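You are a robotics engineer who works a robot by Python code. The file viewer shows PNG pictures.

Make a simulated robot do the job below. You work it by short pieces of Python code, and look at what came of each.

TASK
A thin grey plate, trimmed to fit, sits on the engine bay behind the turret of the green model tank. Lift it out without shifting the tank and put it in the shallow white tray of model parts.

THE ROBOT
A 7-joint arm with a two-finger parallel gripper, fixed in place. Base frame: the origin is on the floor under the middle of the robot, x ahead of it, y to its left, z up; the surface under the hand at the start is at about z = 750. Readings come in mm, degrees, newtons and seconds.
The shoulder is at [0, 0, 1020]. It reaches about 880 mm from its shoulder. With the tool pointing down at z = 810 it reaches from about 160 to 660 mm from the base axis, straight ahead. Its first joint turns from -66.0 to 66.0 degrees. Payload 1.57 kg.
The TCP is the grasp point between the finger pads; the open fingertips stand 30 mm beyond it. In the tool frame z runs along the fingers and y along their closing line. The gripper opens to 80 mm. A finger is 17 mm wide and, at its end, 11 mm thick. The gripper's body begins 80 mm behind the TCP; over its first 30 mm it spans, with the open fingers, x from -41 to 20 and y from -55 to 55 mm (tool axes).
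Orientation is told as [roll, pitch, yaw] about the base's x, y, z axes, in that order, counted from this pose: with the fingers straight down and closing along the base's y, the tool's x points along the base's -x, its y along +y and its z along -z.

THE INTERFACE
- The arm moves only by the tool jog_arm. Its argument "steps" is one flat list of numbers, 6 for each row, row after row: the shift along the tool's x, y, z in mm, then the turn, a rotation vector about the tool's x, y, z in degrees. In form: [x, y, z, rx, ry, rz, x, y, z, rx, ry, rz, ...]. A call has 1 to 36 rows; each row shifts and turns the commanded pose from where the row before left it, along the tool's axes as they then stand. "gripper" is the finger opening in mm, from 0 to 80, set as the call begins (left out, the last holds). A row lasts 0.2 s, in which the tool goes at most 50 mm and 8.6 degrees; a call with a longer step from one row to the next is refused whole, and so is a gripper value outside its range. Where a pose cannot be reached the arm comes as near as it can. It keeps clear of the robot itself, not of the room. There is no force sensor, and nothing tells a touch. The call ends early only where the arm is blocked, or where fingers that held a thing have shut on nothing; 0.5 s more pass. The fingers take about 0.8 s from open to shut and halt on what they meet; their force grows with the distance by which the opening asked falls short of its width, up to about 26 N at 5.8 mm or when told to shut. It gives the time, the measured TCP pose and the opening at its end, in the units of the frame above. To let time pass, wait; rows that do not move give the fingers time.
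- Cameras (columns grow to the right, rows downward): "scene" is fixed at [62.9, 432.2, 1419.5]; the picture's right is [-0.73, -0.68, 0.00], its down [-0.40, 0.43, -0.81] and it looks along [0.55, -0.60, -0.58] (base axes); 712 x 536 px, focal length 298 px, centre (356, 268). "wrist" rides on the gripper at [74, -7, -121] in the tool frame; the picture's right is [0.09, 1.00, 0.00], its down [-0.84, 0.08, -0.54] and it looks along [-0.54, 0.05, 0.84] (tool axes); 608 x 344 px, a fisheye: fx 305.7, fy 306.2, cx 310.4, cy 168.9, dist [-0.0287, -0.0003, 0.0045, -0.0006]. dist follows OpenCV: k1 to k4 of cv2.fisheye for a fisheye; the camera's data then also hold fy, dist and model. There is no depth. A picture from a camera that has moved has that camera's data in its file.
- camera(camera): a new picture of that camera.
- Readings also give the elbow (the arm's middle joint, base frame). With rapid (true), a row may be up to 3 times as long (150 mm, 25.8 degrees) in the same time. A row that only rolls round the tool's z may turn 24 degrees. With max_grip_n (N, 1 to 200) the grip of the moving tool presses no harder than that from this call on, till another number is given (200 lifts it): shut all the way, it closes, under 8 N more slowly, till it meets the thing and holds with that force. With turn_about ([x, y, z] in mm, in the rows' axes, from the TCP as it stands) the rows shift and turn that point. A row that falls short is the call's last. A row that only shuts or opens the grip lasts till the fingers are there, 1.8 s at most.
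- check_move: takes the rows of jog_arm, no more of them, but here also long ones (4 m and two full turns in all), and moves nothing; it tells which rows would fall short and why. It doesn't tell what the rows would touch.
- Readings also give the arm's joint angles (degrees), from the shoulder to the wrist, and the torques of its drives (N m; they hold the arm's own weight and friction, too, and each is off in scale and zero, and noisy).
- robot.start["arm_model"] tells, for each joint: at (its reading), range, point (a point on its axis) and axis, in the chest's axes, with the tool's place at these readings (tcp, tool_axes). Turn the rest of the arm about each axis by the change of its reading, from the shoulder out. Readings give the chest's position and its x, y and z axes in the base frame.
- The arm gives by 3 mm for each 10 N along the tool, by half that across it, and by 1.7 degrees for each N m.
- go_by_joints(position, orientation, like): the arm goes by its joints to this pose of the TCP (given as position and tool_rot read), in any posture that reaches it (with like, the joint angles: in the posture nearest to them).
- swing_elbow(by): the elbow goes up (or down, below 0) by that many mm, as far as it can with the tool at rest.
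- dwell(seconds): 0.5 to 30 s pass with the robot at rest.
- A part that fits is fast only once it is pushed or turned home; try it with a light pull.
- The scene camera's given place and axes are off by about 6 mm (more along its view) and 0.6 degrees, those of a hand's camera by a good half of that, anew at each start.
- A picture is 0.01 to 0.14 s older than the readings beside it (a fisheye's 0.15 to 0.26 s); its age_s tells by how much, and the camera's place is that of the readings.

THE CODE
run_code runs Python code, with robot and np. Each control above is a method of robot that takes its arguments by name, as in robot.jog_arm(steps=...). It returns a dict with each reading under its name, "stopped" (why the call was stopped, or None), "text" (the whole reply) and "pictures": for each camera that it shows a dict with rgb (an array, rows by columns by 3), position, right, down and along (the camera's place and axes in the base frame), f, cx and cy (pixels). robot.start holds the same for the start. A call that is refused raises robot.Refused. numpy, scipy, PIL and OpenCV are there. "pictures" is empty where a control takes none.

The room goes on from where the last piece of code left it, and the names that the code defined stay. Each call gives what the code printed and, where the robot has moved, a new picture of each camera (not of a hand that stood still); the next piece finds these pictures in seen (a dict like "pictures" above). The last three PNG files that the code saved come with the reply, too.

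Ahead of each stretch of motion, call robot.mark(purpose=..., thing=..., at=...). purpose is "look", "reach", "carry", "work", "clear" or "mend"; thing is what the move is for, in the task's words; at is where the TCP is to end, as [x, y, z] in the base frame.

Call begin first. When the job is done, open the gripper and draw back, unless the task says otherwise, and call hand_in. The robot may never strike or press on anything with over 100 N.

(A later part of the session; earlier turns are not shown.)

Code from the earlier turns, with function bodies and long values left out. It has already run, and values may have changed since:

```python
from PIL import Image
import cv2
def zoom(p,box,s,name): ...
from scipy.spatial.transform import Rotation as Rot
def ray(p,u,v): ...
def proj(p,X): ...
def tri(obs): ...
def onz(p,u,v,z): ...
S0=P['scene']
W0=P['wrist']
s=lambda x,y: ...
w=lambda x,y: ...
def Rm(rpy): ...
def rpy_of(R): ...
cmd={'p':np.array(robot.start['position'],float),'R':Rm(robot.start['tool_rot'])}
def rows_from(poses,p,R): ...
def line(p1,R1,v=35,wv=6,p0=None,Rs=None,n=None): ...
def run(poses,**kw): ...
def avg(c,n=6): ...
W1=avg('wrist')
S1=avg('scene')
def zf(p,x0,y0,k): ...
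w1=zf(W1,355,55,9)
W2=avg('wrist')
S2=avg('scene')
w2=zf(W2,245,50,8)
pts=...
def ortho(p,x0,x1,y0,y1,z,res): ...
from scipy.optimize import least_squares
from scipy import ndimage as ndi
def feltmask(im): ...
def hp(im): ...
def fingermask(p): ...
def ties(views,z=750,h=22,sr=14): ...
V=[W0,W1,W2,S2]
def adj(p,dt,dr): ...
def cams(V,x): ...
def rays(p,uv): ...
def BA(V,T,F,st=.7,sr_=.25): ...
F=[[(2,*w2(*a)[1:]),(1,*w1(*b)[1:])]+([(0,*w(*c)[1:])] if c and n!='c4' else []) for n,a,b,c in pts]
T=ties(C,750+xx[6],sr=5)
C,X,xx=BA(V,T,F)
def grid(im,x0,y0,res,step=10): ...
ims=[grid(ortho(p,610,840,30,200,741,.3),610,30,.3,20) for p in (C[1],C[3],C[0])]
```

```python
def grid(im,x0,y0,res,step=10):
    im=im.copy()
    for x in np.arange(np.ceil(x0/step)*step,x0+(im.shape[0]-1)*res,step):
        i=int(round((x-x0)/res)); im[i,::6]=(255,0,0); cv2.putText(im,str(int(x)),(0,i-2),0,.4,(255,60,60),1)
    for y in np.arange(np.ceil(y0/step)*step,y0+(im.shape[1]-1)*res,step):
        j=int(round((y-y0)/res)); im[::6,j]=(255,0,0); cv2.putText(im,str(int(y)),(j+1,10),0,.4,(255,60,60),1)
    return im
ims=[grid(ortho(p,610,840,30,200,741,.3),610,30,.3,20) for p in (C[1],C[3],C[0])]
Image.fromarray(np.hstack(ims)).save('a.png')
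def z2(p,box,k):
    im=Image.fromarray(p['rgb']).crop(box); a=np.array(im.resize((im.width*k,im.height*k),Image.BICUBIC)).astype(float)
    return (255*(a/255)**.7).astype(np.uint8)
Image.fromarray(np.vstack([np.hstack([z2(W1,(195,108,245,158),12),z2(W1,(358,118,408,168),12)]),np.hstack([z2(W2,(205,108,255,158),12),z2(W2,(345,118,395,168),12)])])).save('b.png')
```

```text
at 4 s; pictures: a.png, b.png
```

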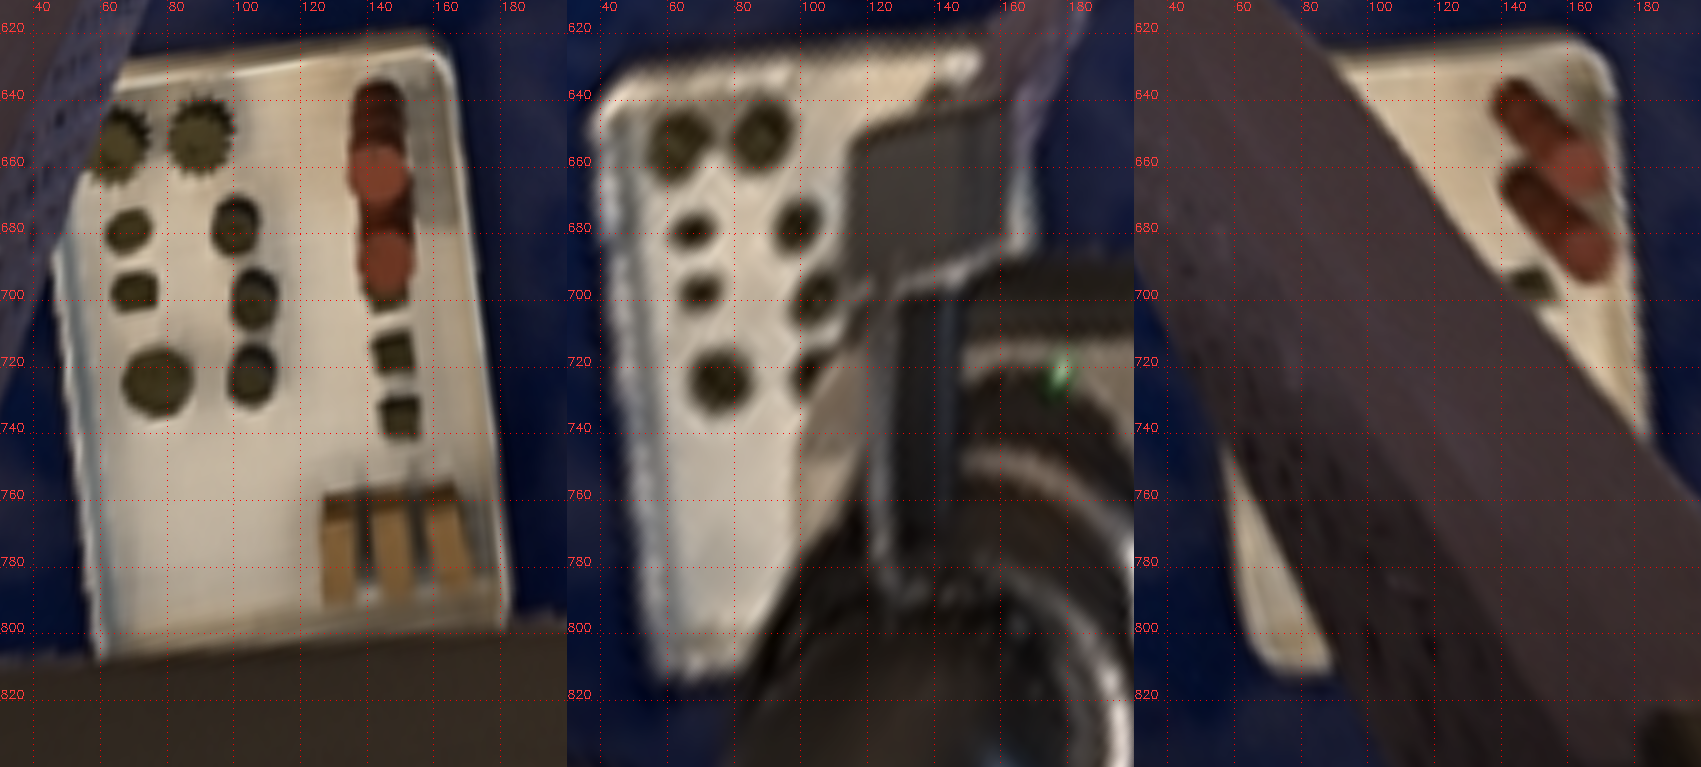

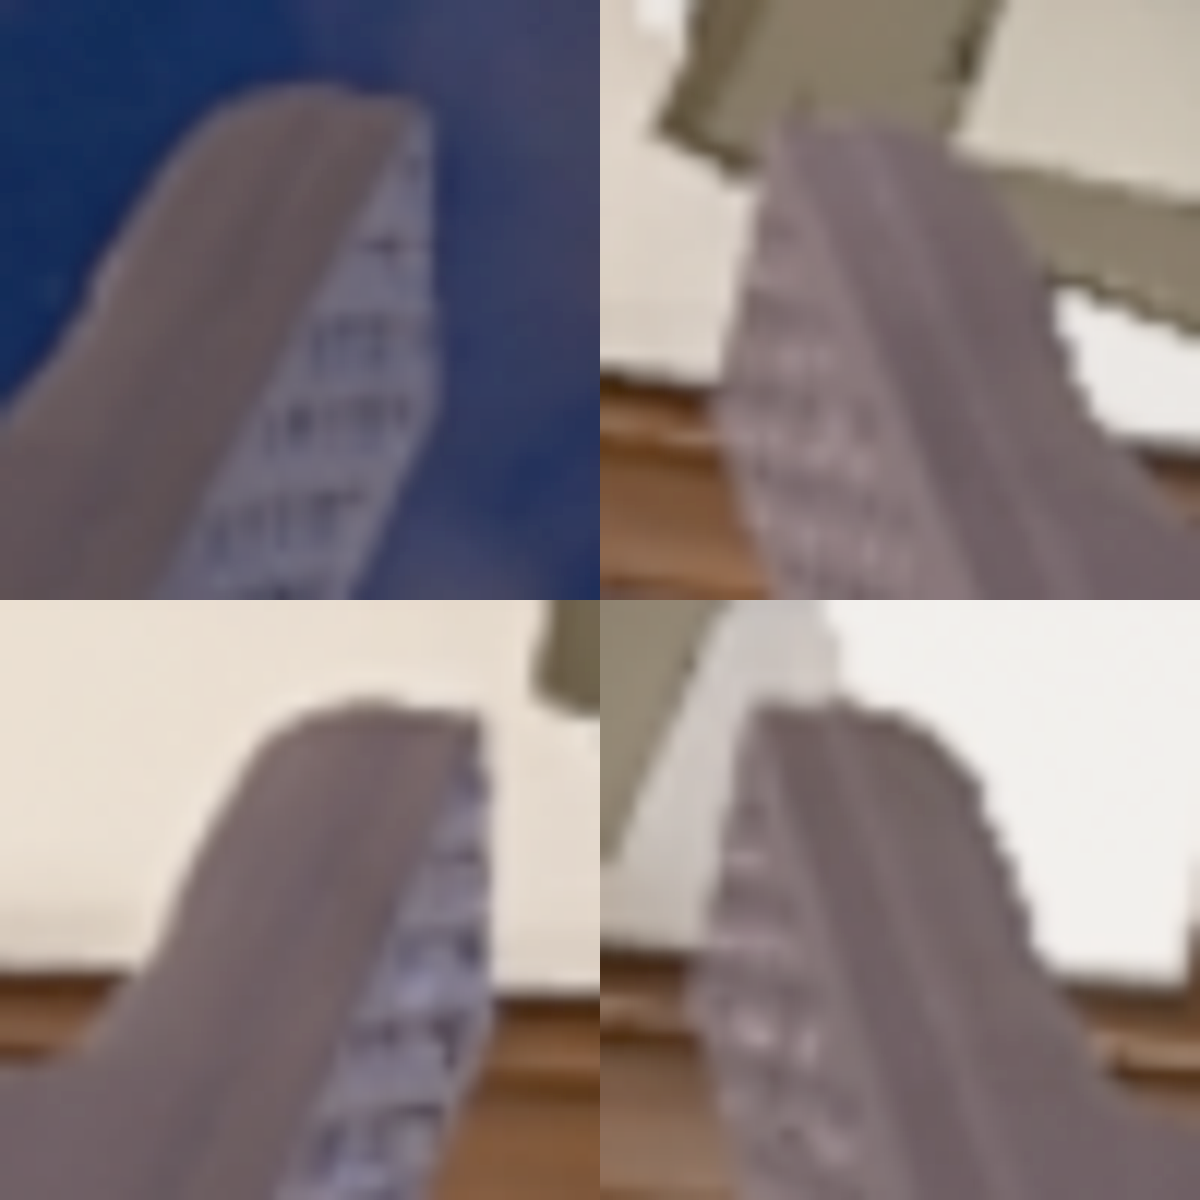

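```python
Rt=Rm([0,0,0.1])
Bt=Rt.T@np.stack([W0['right'],W0['down'],W0['along']],1); print(Bt.T)
for p,rp in ((W1,[-.4,.1,3.8]),(W2,[-.2,.1,.1])): print((Rm(rp).T@np.stack([p['right'],p['down'],p['along']],1)).T.round(4))
Bt=np.mean([Rm(rp).T@np.stack([p['right'],p['down'],p['along']],1) for p,rp in ((C[0],[0,0,.05]),(C[1],[-.4,.1,3.8]),(C[2],[-.2,.1,.1]))],0)
CT=dict(W0);CT.update(position=np.array([74.,-7,-121]),right=Bt[:,0],down=Bt[:,1],along=Bt[:,2])
for g,l,r_,L,R_ in ((79.8,(195,108),(358,118),[(430,103),(440,410)],[(175,118),(115,410)]),(62.1,(205,108),(345,118),[(483,112),(494,415)],[(153,107),(90,405)])):
    for a,b in zip(L,R_):
        A=onz(*zf(CT,*l,12)(*a),30);B=onz(*zf(CT,*r_,12)(*b),30)
        print(g,A,B,'sep',np.linalg.norm(A-B).round(2),'depth',(151*g/np.linalg.norm(A-B)).round(1))
for t in (26,30,34,38):
    R=Rm([0,-t,6]); tip=np.array([762,93,750.]); q=tip-30*R[:,2]
    print(t,q.round(),robot.check_move(steps=rows_from([(q,R)],cmd['p'],cmd['R']))['text'])
# lamp
zoom(S2,(280,140,380,290),6,'a.png')
print(onz(C[3],303,265,755))
```

```text
[[ 9.06620358e-02  9.95859752e-01  2.00000000e-04]
 [-8.36234339e-01  7.62406126e-02 -5.43000000e-01]
 [-5.40786268e-01  4.89562250e-02  8.39700000e-01]]
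[[ 9.270e-02  9.957e-01 -1.000e-04]
 [-8.366e-01  7.790e-02 -5.422e-01]
 [-5.399e-01  5.040e-02  8.402e-01]]
[[ 0.0925  0.9957  0.0024]
 [-0.8367  0.079  -0.5419]
 [-0.5398  0.0481  0.8404]]
79.8 [  7.3 -44.1  30. ] [ 7.2 34.  30. ] sep 78.1 depth 154.3
79.8 [ -8.6 -44.   30. ] [-8.3 34.  30. ] sep 78.0 depth 154.5
62.1 [  7.3 -35.9  30. ] [ 6.9 25.6 30. ] sep 61.5 depth 152.5
62.1 [ -8.3 -35.5  30. ] [-8.9 25.2 30. ] sep 60.7 depth 154.5
26 [749.  92. 777.] every row is in reach
30 [747.  91. 776.] every row is in reach
34 [745.  91. 775.] every row is in reach
38 [744.  91. 774.] every row is in reach
[ 832.3 -110.4  755. ]
at 4 s; pictures: scene, wrist, a.png
```

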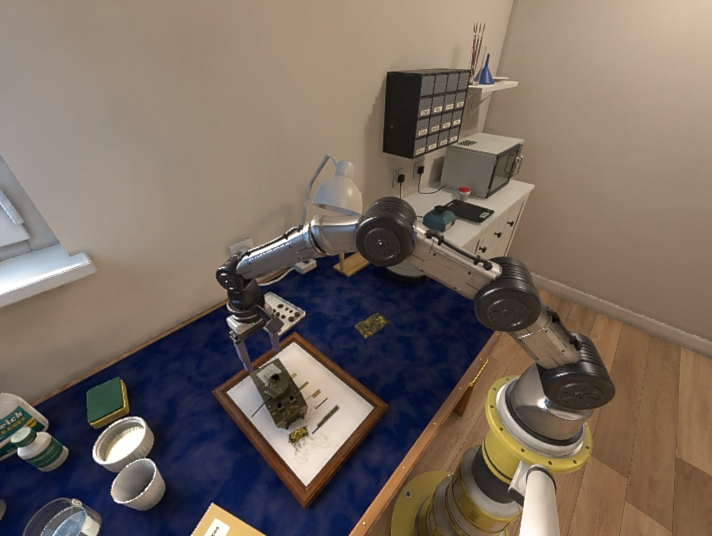

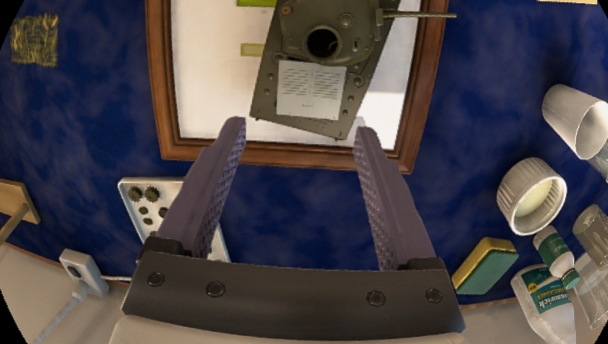

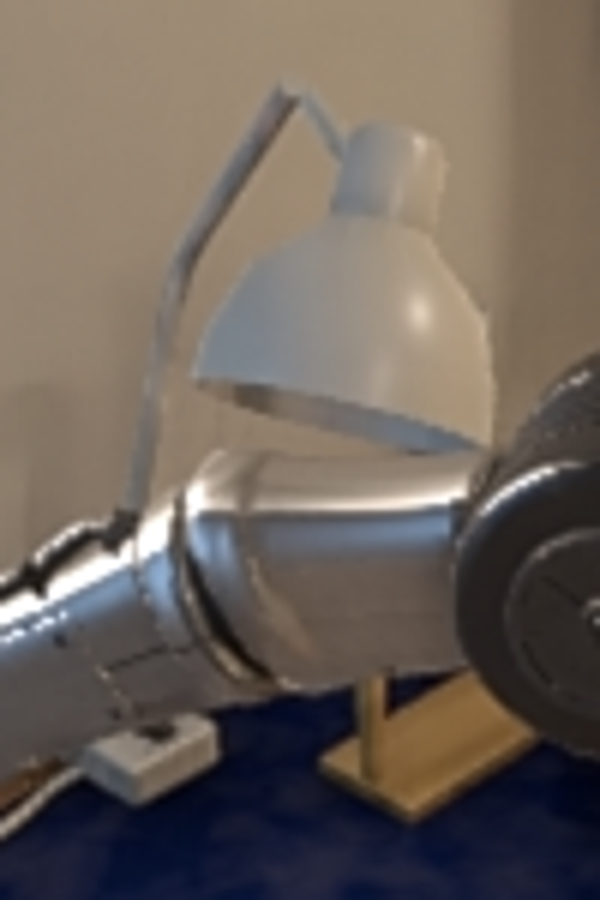

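```python
# camera place in the tool frame from the fingertips
D=154.
off=np.array([-0.67-74,-5.09+7,151])*D/151
camT=np.array([0,0,30])-off; print('cam in tool',camT)
CT['position']=camT
def toolpose(c):
    B=np.stack([c['right'],c['down'],c['along']],1); U,_,Vt=np.linalg.svd(B@Bt.T); R=U@Vt
    return c['position']-R@camT,R
for c in C[:3]:
    p_,R=toolpose(c);print(p_.round(1),rpy_of(R).round(2))
def fingers(p_,R,g):
    L=[]
    for sg in(-1,1):
        L.append(np.array([p_+R@np.array([x,sg*g/2,z]) for x,z in((8,-30),(8,30),(-8,30),(-8,-30))]))
        L.append(np.array([p_+R@np.array([x,sg*(g/2+y),z]) for x,y,z in((8,0,30),(8,8,30),(-8,8,30),(-8,0,30))]))
    return L
def overlay(p,box,k,lines):
    im=np.ascontiguousarray(z2(p,box,k))
    for L,col in lines:
        for l in L:
            uv=(proj(p,l)-box[:2]+.5)*k-.5; cv2.polylines(im,[uv.round().astype(np.int32)],False,col,1)
    return im
ims=[]
for S,c,rd,g in((S0,C[0],[421.1,-131.8,1031.4],80),(S1,C[1],[481.4,163.4,930.6],80),(S2,C[2],[503,264.8,878.9],62)):
    q=dict(C[3]);q['rgb']=S['rgb'];p_,R=toolpose(c);u,v=proj(q,p_)[0].astype(int)
    ims.append(overlay(q,(u-30,v-25,u+30,v+30),10,[(fingers(p_,R,g),(0,255,0)),(fingers(np.array(rd),R,g),(255,0,0))]))
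Image.fromarray(np.hstack(ims)).save('a.png')
Image.fromarray(np.hstack([z2(W2,(0,234,130,344),6),z2(W1,(20,234,150,344),6)])).save('b.png')
```

```text
cam in tool [  76.15350993   -1.94794702 -124.        ]
[ 425.4 -138.5 1028.8] [ 0.07 -0.01  0.04]
[485.5 157.5 927.6] [-0.38  0.1   3.77]
[507.3 259.  876.6] [-0.29  0.11  0.14]
at 4 s; pictures: a.png, b.png
```

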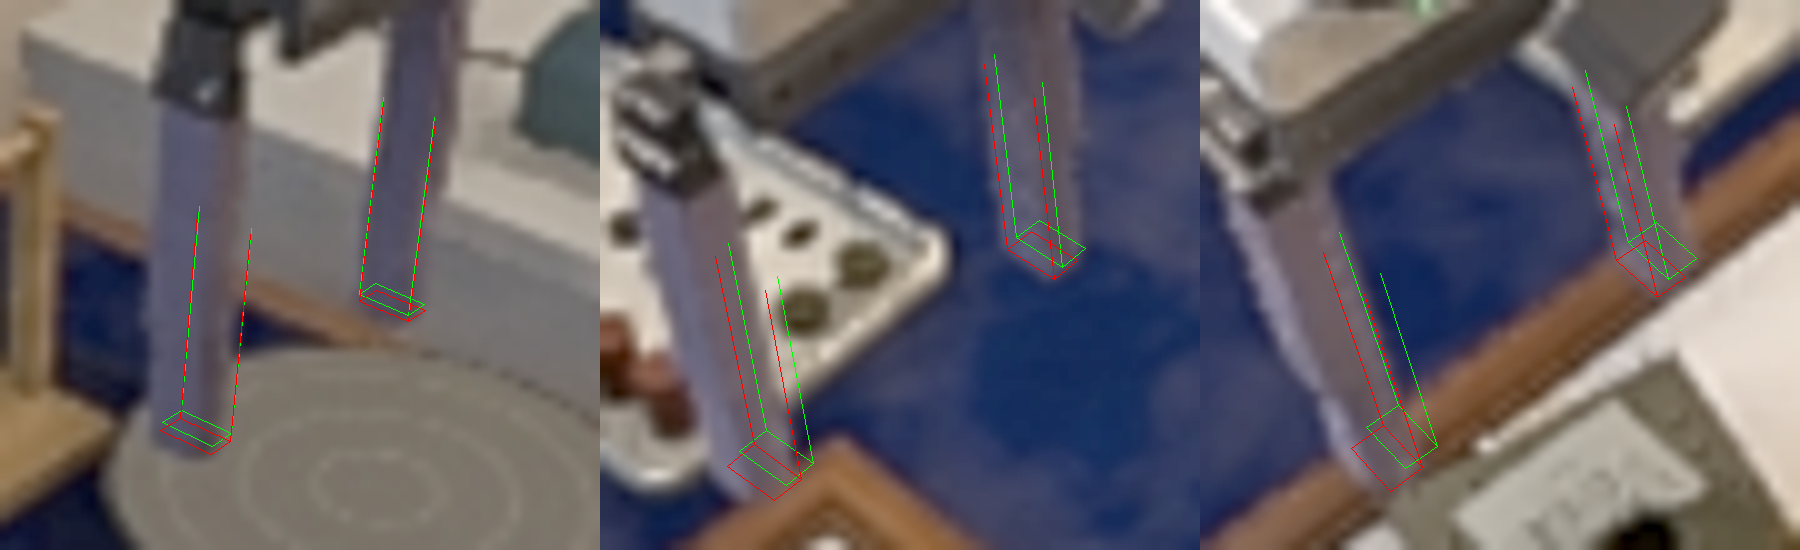

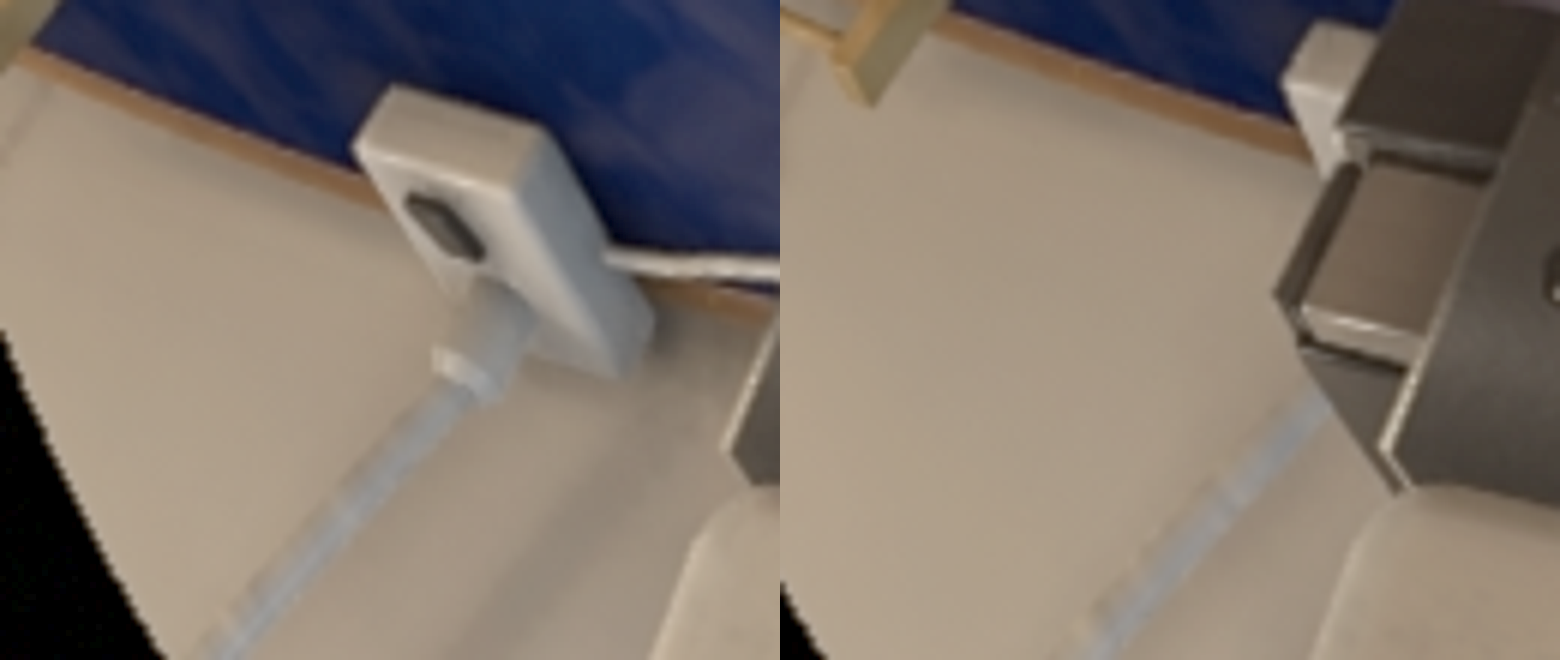

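```python
plate=X[[0,1,3,2,0]]
marks=[np.array([x+[1,0,0],x-[1,0,0],x,x+[0,1,0],x-[0,1,0]]) for x in X[4:]]
Image.fromarray(overlay(C[3],(235,345,305,415),14,[([plate],(0,255,0)),(marks,(255,0,0))])).save('a.png')
ims=[ortho(p,350,850,-150,550,750+xx[6],1.) for p in C]
ims=[(255*(np.clip(i/110.,0,1))).astype(np.uint8) for i in ims]
for t in T:
    for o in t:
        q=onz(C[o[0]],o[1],o[2],750+xx[6]); cv2.circle(ims[o[0]],(int(q[1]+150),int(q[0]-350)),2,(255,255,0),-1)
Image.fromarray(np.vstack([np.hstack(ims[:2]),np.hstack(ims[2:])])).save('b.png')
```

```text
at 4 s; pictures: a.png, b.png
```

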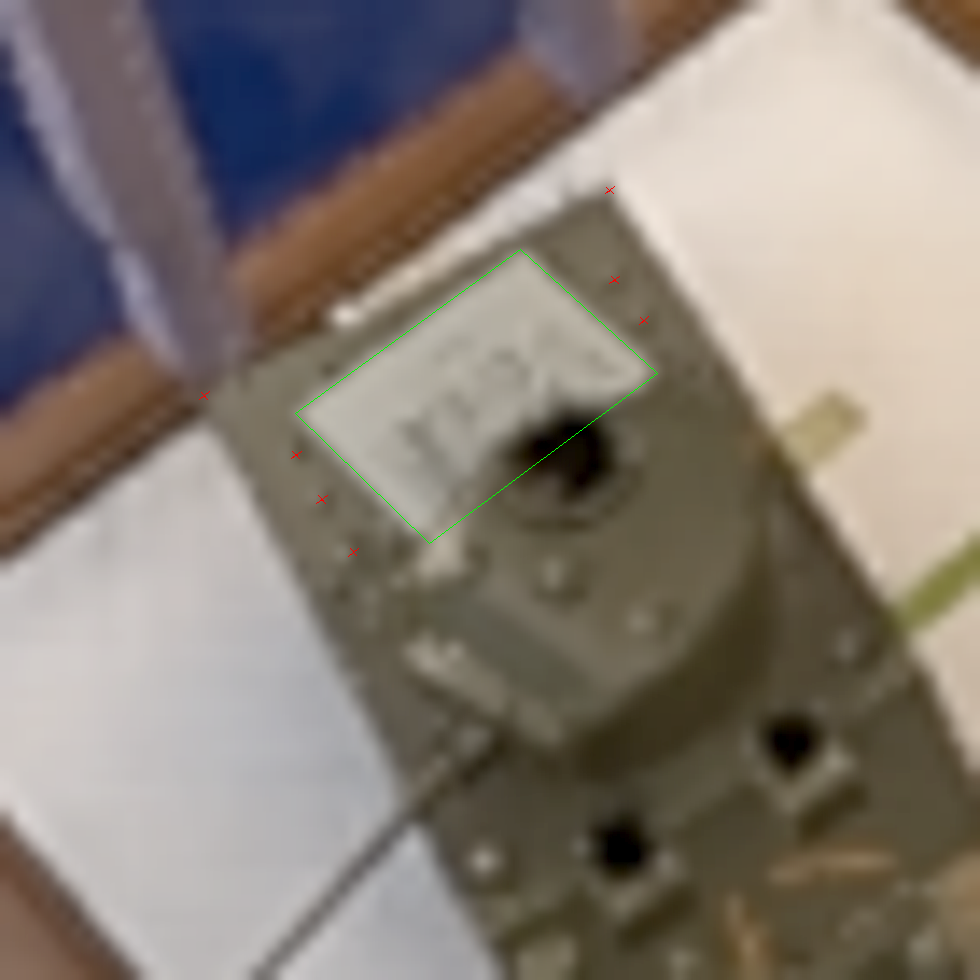

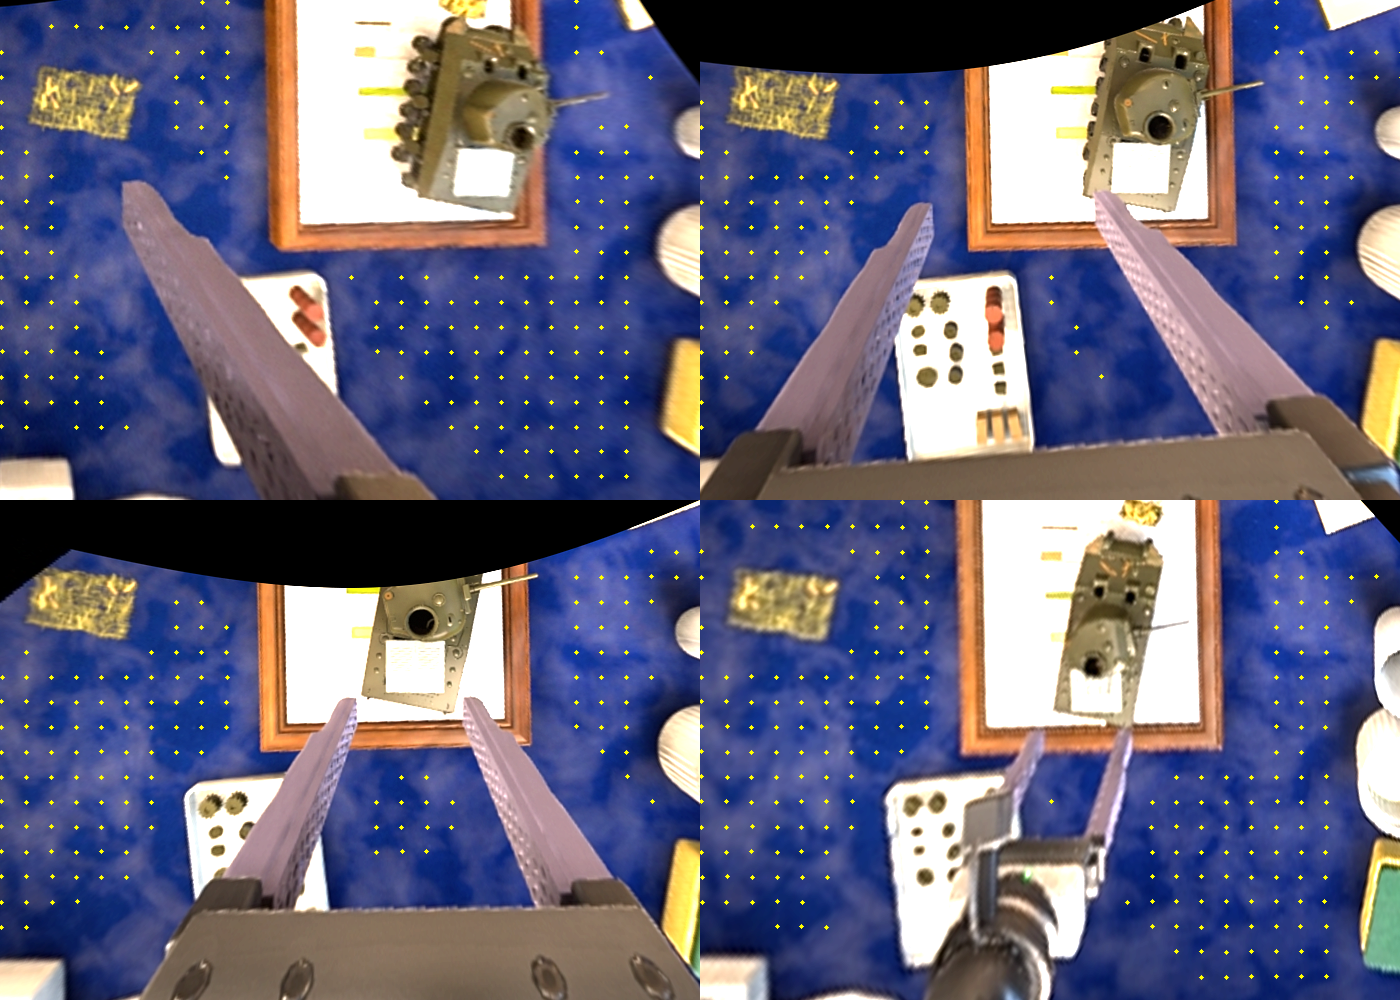

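```python
ims=[]
for S,Bg,c,rd,g in((S0,S1,C[0],[421.1,-131.8,1031.4],80),(S1,S0,C[1],[481.4,163.4,930.6],80),(S2,S1,C[2],[503,264.8,878.9],62)):
    q=dict(C[3]);q['rgb']=np.clip(np.abs(S['rgb'].astype(int)-Bg['rgb'])*2,0,255).astype(np.uint8);p_,R=toolpose(c);u,v=proj(q,p_)[0].astype(int)
    ims.append(overlay(q,(u-30,v-25,u+30,v+30),10,[(fingers(p_,R,g),(0,255,0))]))
Image.fromarray(np.hstack(ims)).save('a.png')
p_,R=toolpose(C[2])
Image.fromarray(overlay(C[2],(150,40,450,280),4,[(fingers(p_,R,62),(0,255,0)),([plate],(255,0,0))])).save('b.png')
```

```text
at 4 s; pictures: a.png, b.png
```

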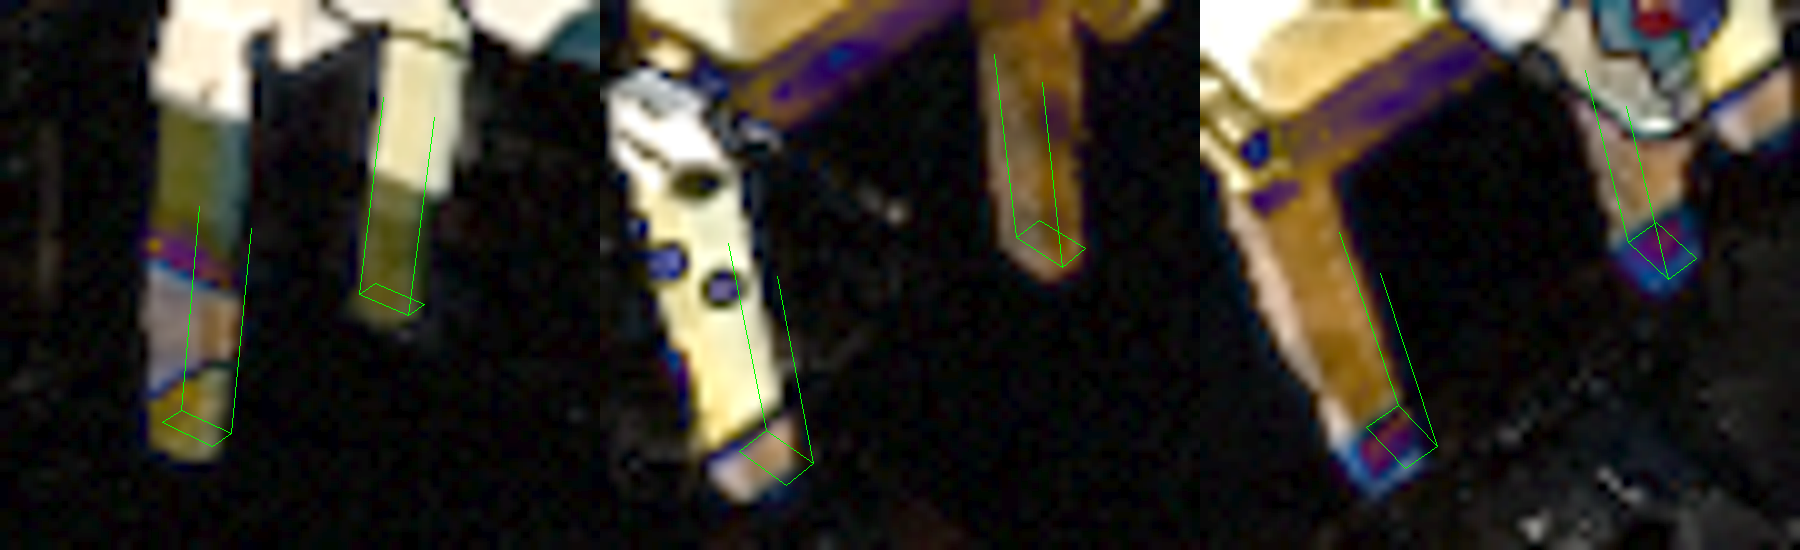

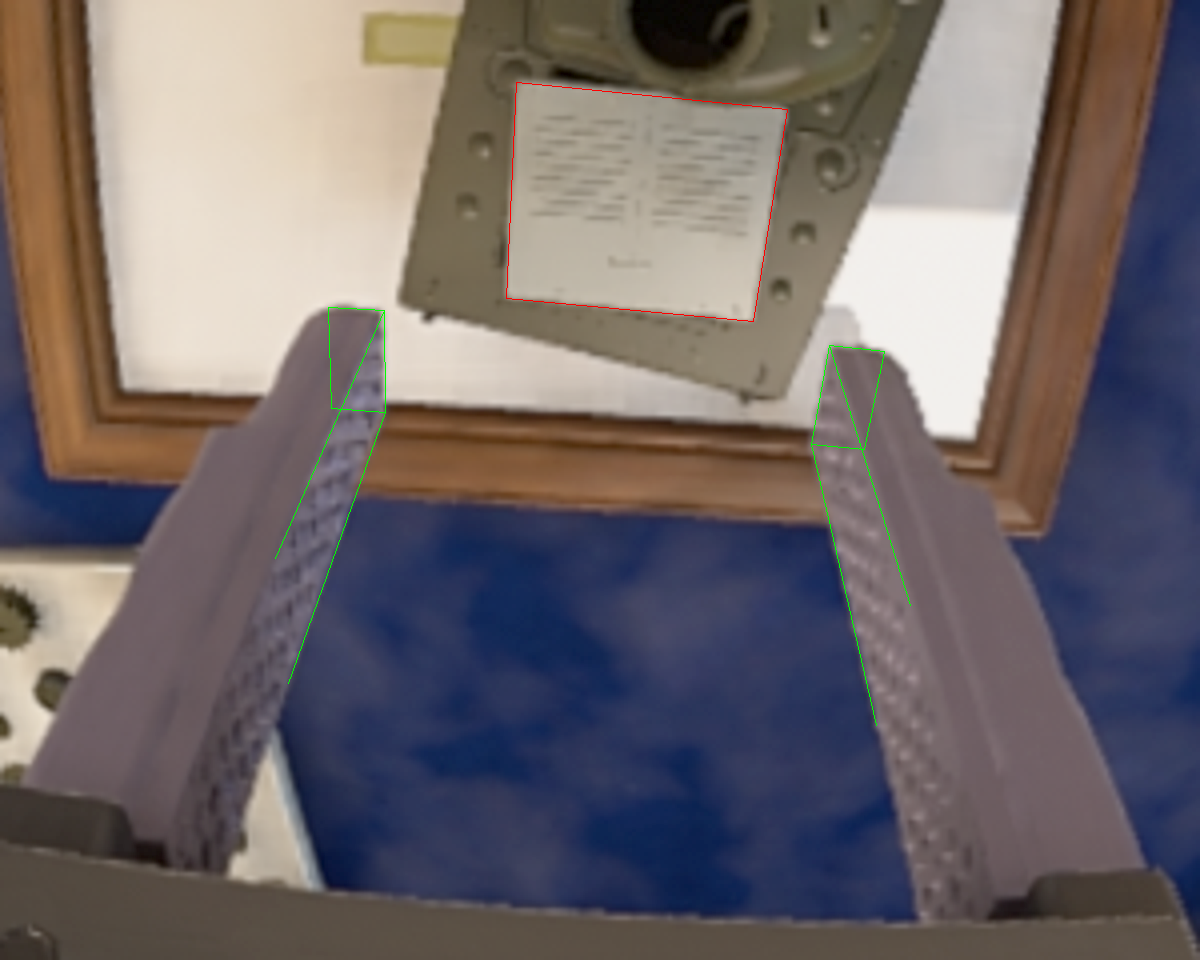

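```python
def setD(D):
    global camT
    camT=np.array([0,0,30])-np.array([-0.67-74,-5.09+7,151])*D/151; CT['position']=camT
setD(158)
pc=X[:4].mean(0); print(pc)
Rg=Rm([0.5,5.5,-0.3])
p_,R=toolpose(C[2])
tgt=pc-Rg[:,2]*(30+9)
goal=cmd['p']+(tgt-p_); print(p_,tgt,goal)
robot.mark(purpose='reach',thing='thin grey plate',at=[float(v) for v in goal+Rg[:,2]*11])
r=run(line(goal,Rg,v=14),gripper=53)
W3=avg('wrist'); S3=avg('scene')
zoom(W3,(235,70,375,190),8,'a.png')
zoom(S3,(235,335,305,415),12,'b.png')
```

```text
[496.51364175 263.12818841 800.52131782]
[509.3050047  259.04503967 872.62704343] [500.24965055 262.76828699 839.34029139] [493.94464585 268.72324732 846.71324796]
{'t': 5.1, 'stopped': None, 'position': [495.4, 267.9, 844.5], 'tool_rot': [0.6, 5.7, -0.3], 'finger_gap': 52.7, 'joint angles': [-27.2, 51.0, 11.4, 59.9, 3.5, 62.5, 25.8], 'joint torques': [0.39, -12.82, -9.89, -3.37, 0.04, 0.16, -0.06]}
at 5 s; pictures: scene, wrist, a.png, b.png
```

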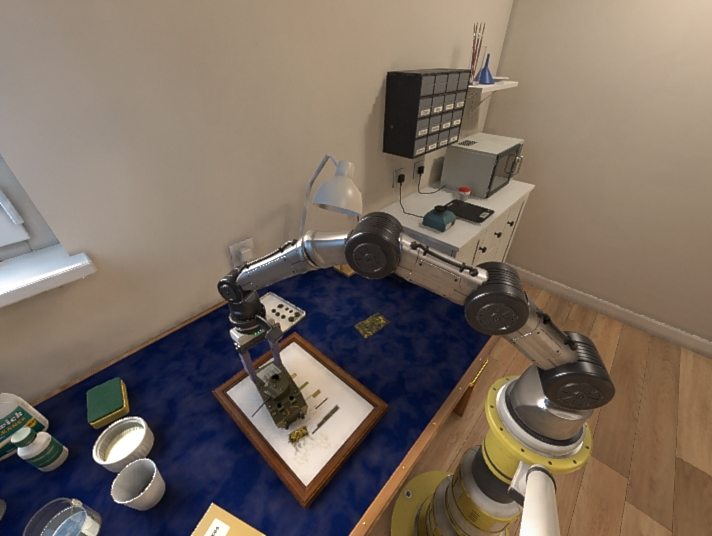

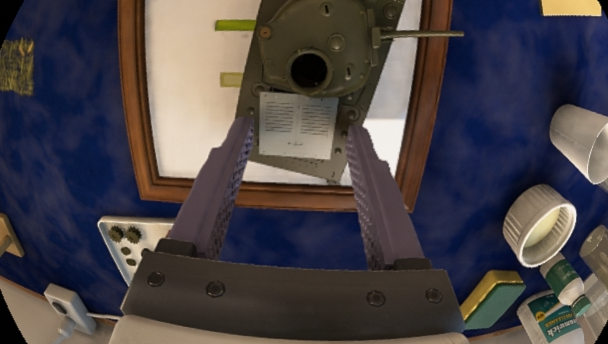

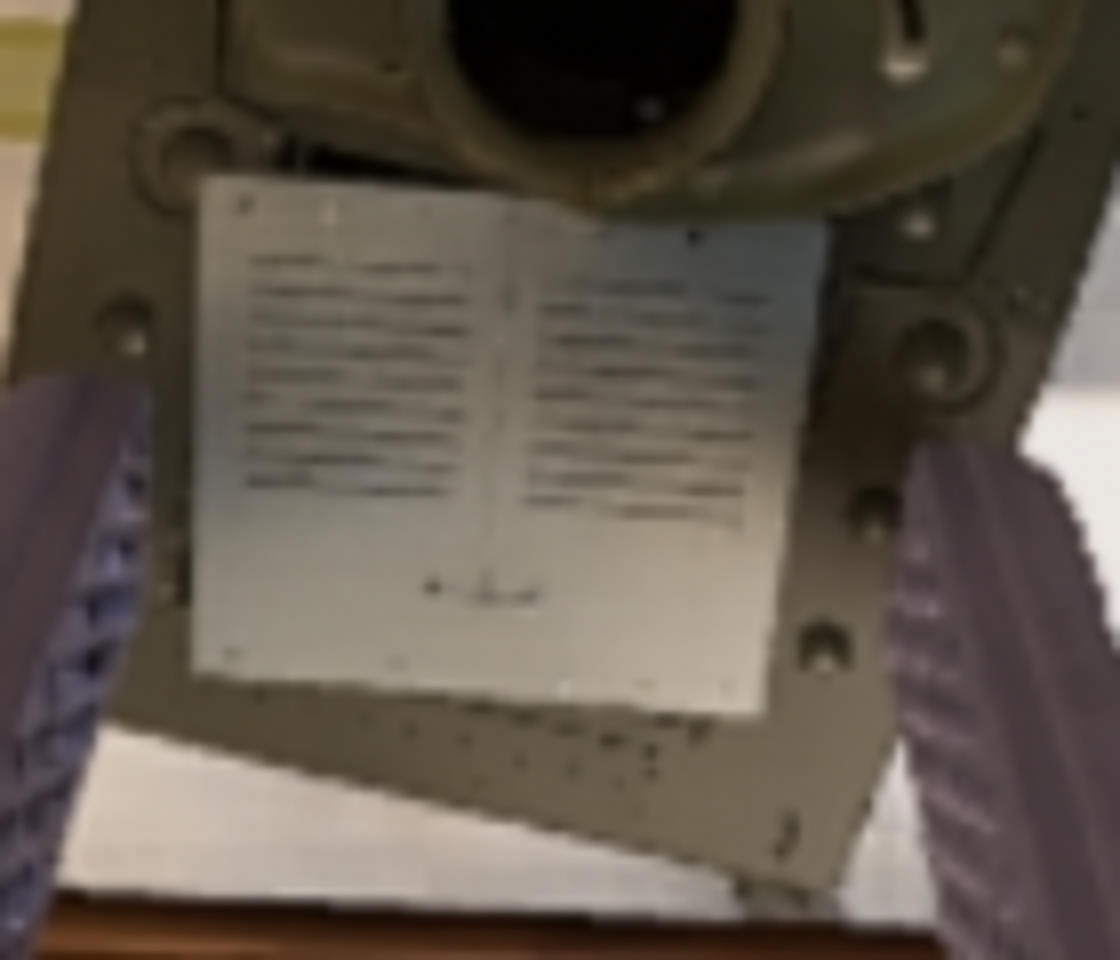

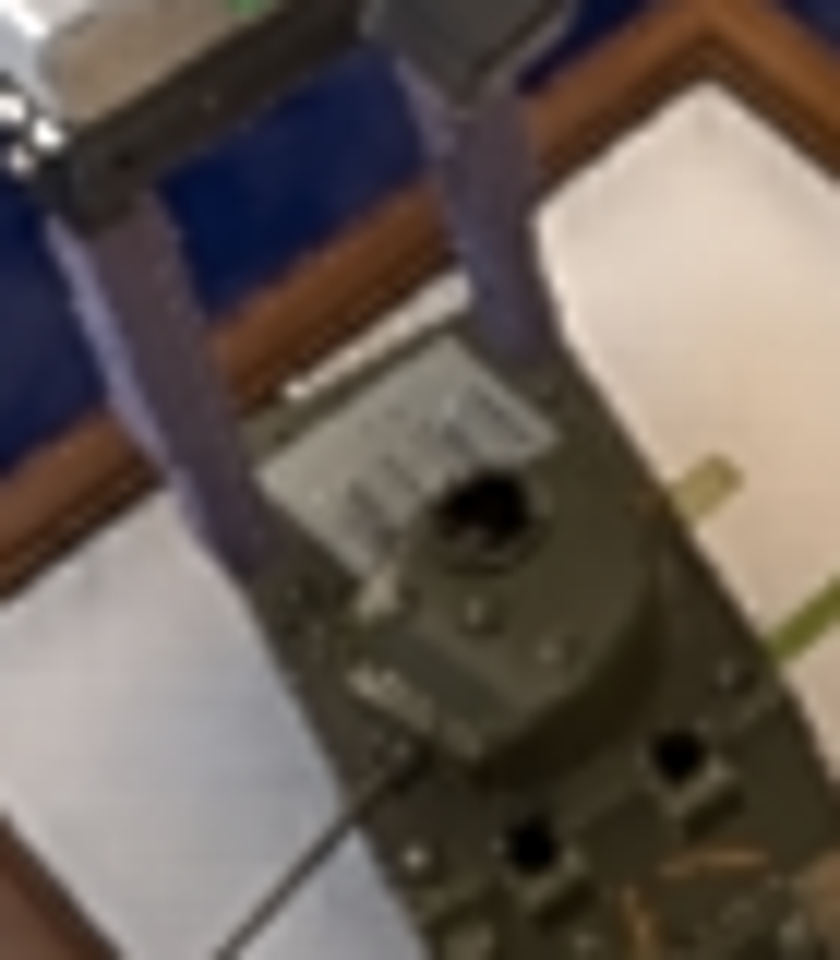

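```python
w3=zf(W3,235,70,8)
p3=[(192,671),(764,717),(197,174),(832,226),None,(833,888),(125,325),None,(876,510),(824,645),(937,357)]
def fingermask(p):
    m=np.full(p['rgb'].shape,255,np.uint8)
    if p.get('model')=='fisheye':
        for poly in ([(205,110),(262,110),(262,150),(235,265),(110,265),(125,225),(180,145)],[(340,120),(395,120),(420,160),(475,260),(355,275),(338,160)],[(90,245),(480,262),(480,344),(90,344)]):
            cv2.fillPoly(m,[np.array(poly,np.int32)],(0,0,0))
    q=dict(p);q['rgb']=m;return q
V=[W0,W1,W2,S2,W3]
F2=[f+([(4,*w3(*a)[1:])] if a else []) for f,a in zip(F,p3)]
T=ties(cams(V,np.concatenate([xx,np.zeros(6)])),750+xx[6],sr=8)
C,X,xx=BA(V,T,F2,st=1.)
T=ties(C,750+xx[6],sr=4)
C,X,xx=BA(V,T,F2,st=1.)
p_,R=toolpose(C[4]);print(p_,rpy_of(R))
for k in (0,1,2,4): print(toolpose(C[k])[0].round(1),rpy_of(toolpose(C[k])[1]).round(2))
for n,x in zip(pts,X):print(n[0],x.round(1),'tool',(R.T@(x-p_)).round(1))
# finger far inner edge, rectified on the tool's plane x=-8.2
ims=[]
zs=np.arange(-70,36,.25);ys=np.arange(-65,65,.1);Z,Y=np.meshgrid(zs,ys,indexing='ij')
uv=proj(CT,np.stack([np.full(Z.size,-8.2),Y.ravel(),Z.ravel()],1)).reshape(Z.shape+(2,)).astype(np.float32)
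for W,g in((W0,79.8),(W1,79.8),(W2,62.1),(W3,52.7)):
    im=cv2.remap(W['rgb'].astype(np.float32),uv[...,0],uv[...,1],cv2.INTER_CUBIC);ims.append(im)
    for z0,z1 in((-25,-10),(-10,5)):
        pr=(im[(zs>z0)&(zs<z1)].mean(0)@[.3,.59,.11]); d=ndi.gaussian_filter1d(pr,3,order=1);e=[]
        for sg in(-1,1):
            m=np.abs(ys-sg*g/2)<2.5; e.append(ys[m][np.argmax(sg*d[m])])
        print(g,z0,np.round(e,2),round(e[1]-e[0],2))
Image.fromarray(np.clip(np.vstack(ims[1:])*1.6,0,255).astype(np.uint8)).save('a.png')
```

```text
rms 0.0682009474452013 mount [-0.53  0.61 -0.09 -0.04  0.2   0.12] [0.65 0.54 0.66 0.11 0.13 0.15] zt 740.5016072766176 1.0096856745535003
[[ 0.3   0.87  1.17  0.09  0.09  0.01]
 [ 0.01 -1.46 -0.76  0.02  0.03 -0.07]
 [-0.22 -0.41  1.06  0.05  0.05  0.01]
 [-2.31  4.83 -0.77  0.14  0.57 -0.29]
 [-0.01  0.79 -1.48  0.02 -0.18  0.05]]
rms 0.06558880027666565 mount [-0.6   0.54  0.04 -0.05  0.21  0.12] [0.67 0.68 0.54 0.12 0.13 0.15] zt 740.3078135804102 1.144288726559509
[[ 0.29  0.92  1.17  0.08  0.1   0.01]
 [ 0.05 -1.38 -0.73  0.01  0.04 -0.07]
 [-0.26 -0.36  1.08  0.05  0.04  0.01]
 [-2.41  4.95 -0.7   0.14  0.57 -0.29]
 [-0.07  0.78 -1.48  0.03 -0.2   0.06]]
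[501.83323228 264.72386519 837.17055825] [ 0.58851361  5.39873842 -0.27359079]
[ 428.1 -137.7 1025.2] [ 0.07 -0.02  0.03]
[488.  157.5 924.3] [-0.37  0.08  3.77]
[509.8 258.6 873.5] [-0.29  0.08  0.14]
[501.8 264.7 837.2] [ 0.59  5.4  -0.27]
c1 [516.6 240.4 800.2] tool [-18.3 -24.6  35.2]
c2 [517.5 285.1 799.5] tool [-19.1  20.1  36.3]
c3 [476.4 240.2 803.6] tool [ 22.1 -25.   35.5]
c4 [476.6 285.  804.5] tool [22.1 19.8 35.2]
hull [523.3 218.9 789.8] tool [-26.  -46.2  44.6]
hull2 [533.2 293.  797.9] tool [-34.8  28.   36.5]
capL1 [488.2 234.9 801.6] tool [ 10.1 -30.2  36.3]
capL2 [500.3 232.8 799.1] tool [ -2.2 -32.4  37.7]
capR1 [499.6 291.5 799.8] tool [-1.1 26.4 37.7]
capR2 [511.3 289.2 798.4] tool [-13.   24.1  38. ]
capR0 [486.3 294.1 801.5] tool [12.3 28.9 37.3]
79.8 -25 [-40.5  40.9] 81.4
79.8 -10 [-40.9  40.9] 81.8
79.8 -25 [-39.8  40.9] 80.7
79.8 -10 [-40.1  40.8] 80.9
62.1 -25 [-31.8  31.8] 63.6
62.1 -10 [-31.8  31.7] 63.5
52.7 -25 [-27.   27.3] 54.3
52.7 -10 [-24.1  25.1] 49.2
at 5 s; pictures: a.png
```

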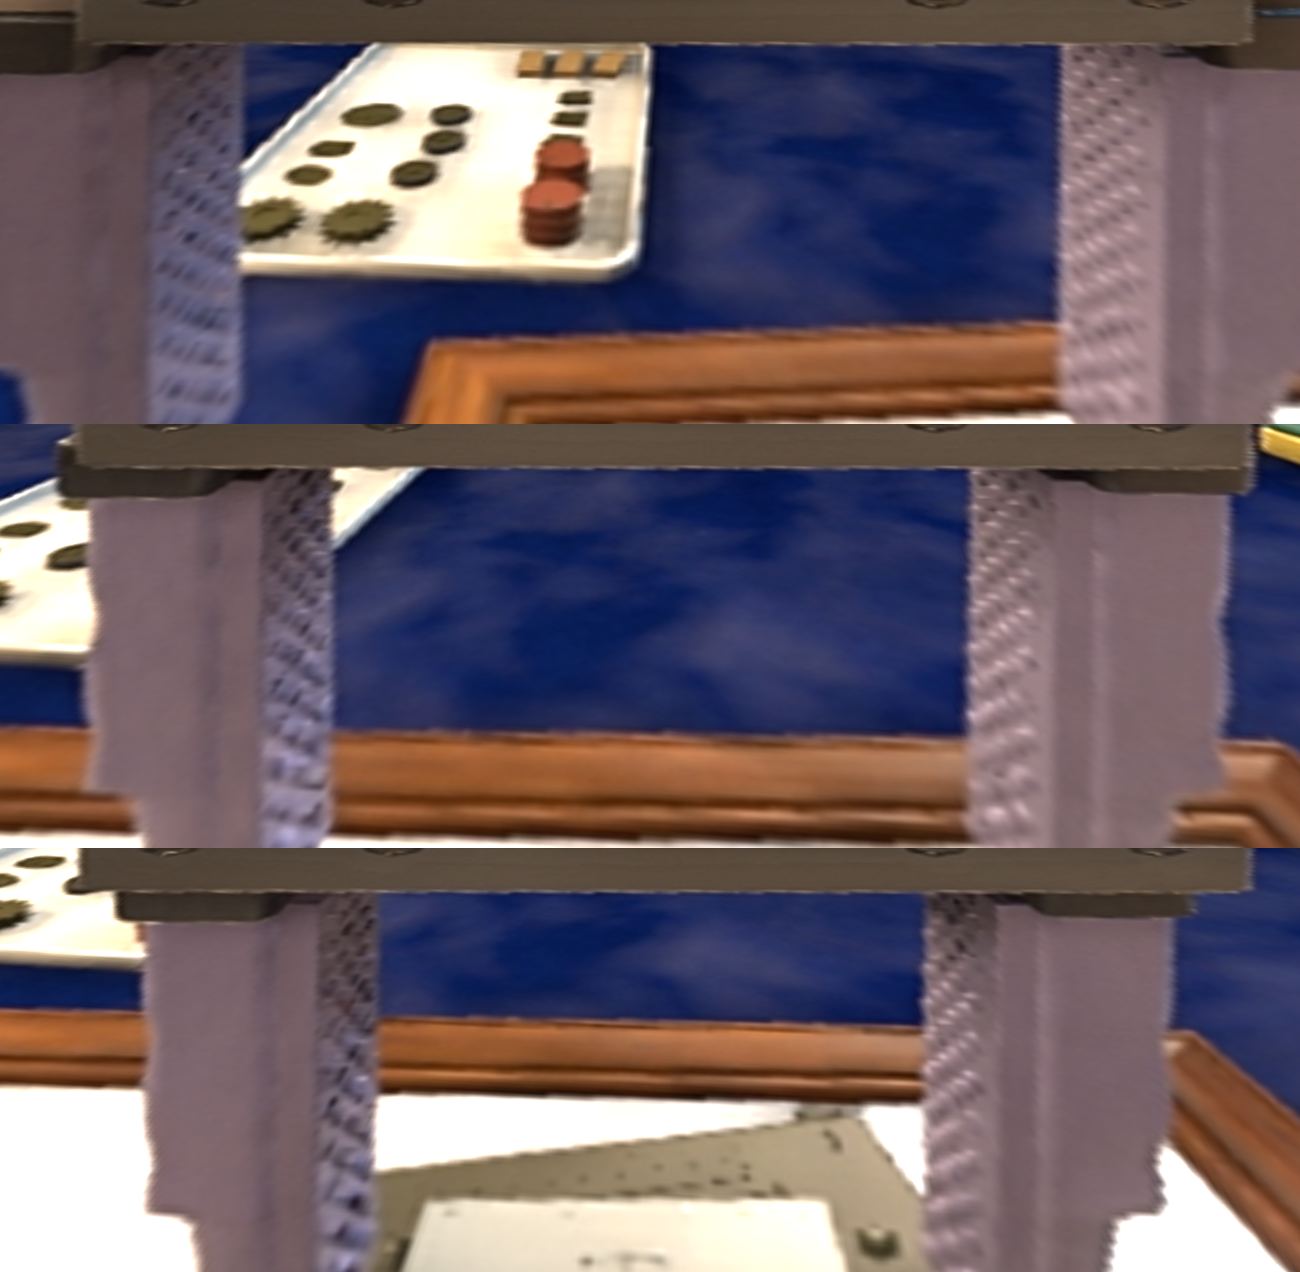

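```python
goal=cmd['p']+cmd['R']@np.array([1.0,-2.3,8.4])
robot.mark(purpose='reach',thing='thin grey plate',at=[float(v) for v in goal])
r=run(line(goal,Rg,n=4))
W4=avg('wrist')
zoom(W4,(235,70,375,190),8,'a.png')
def locate(W,refs,guess):
    # pose of a wrist picture from the table's texture
    c=dict(guess);c['rgb']=W['rgb'];zt=750+xx[6]
    for sr in (10,4):
        Xs=[];U=[]
        for ref in refs:
            for t in ties([c,ref],zt,sr=sr):
                d={o[0]:o[1:] for o in t}; o,dd=ray(ref,*d[1]);Xs.append(o+dd*(zt-o[2])/dd[2]);U.append(d[0])
        Xs=np.array(Xs);U=np.array(U)
        o=least_squares(lambda e:(proj(adj(c,e[:3],e[3:]),Xs)-U).ravel(),np.zeros(6),loss='soft_l1',f_scale=.2)
        c=adj(c,o.x[:3],o.x[3:])
    print('n',len(U),'rms',o.fun.std().round(3));return c
def guess(W): return cams([W],np.concatenate([xx[:7],np.zeros(6)]))[0]
C4=locate(W4,[C[4]],guess(W4))
setD(156.5)
p3_,R3=toolpose(C[4]);p_,R=toolpose(C4);print(R3.T@(p_+30*R[:,2]-p3_-30*R3[:,2]),rpy_of(R))
for n,x in zip(pts,X):print(n[0],(R.T@(x-p_)).round(1))
deck=lambda x,y:802-(x-497)*.1
ims=[ortho(p,455,545,215,305,deck,.15) for p in (C[4],C4)]
Image.fromarray(np.hstack(ims+[np.clip(128+2*(ims[1].astype(int)-ims[0]),0,255).astype(np.uint8)])).save('b.png')
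```

```text
{'t': 6.1, 'stopped': None, 'position': [493.9, 267.1, 839.8], 'tool_rot': [0.9, 5.5, -0.4], 'finger_gap': 52.7, 'joint angles': [-27.1, 50.6, 12.2, 60.9, 3.8, 61.0, 25.4], 'joint torques': [0.89, -10.12, -7.55, -2.15, -0.15, -0.27, 0.0]}
n 109 rms 0.084
[ 0.98824852 -1.67228659  5.79258791] [ 0.76859156  5.56537394 -0.2736709 ]
c1 [-20.1 -23.   30.7]
c2 [-20.8  21.8  32. ]
c3 [ 20.3 -23.3  31.2]
c4 [20.4 21.5 31. ]
hull [-27.8 -44.5  40.1]
hull2 [-36.6  29.7  32.2]
capL1 [  8.4 -28.5  32. ]
capL2 [ -3.9 -30.7  33.3]
capR1 [-2.9 28.1 33.5]
capR2 [-14.7  25.8  33.7]
capR0 [10.5 30.6 33.1]
at 6 s; pictures: scene, wrist, a.png, b.png
```

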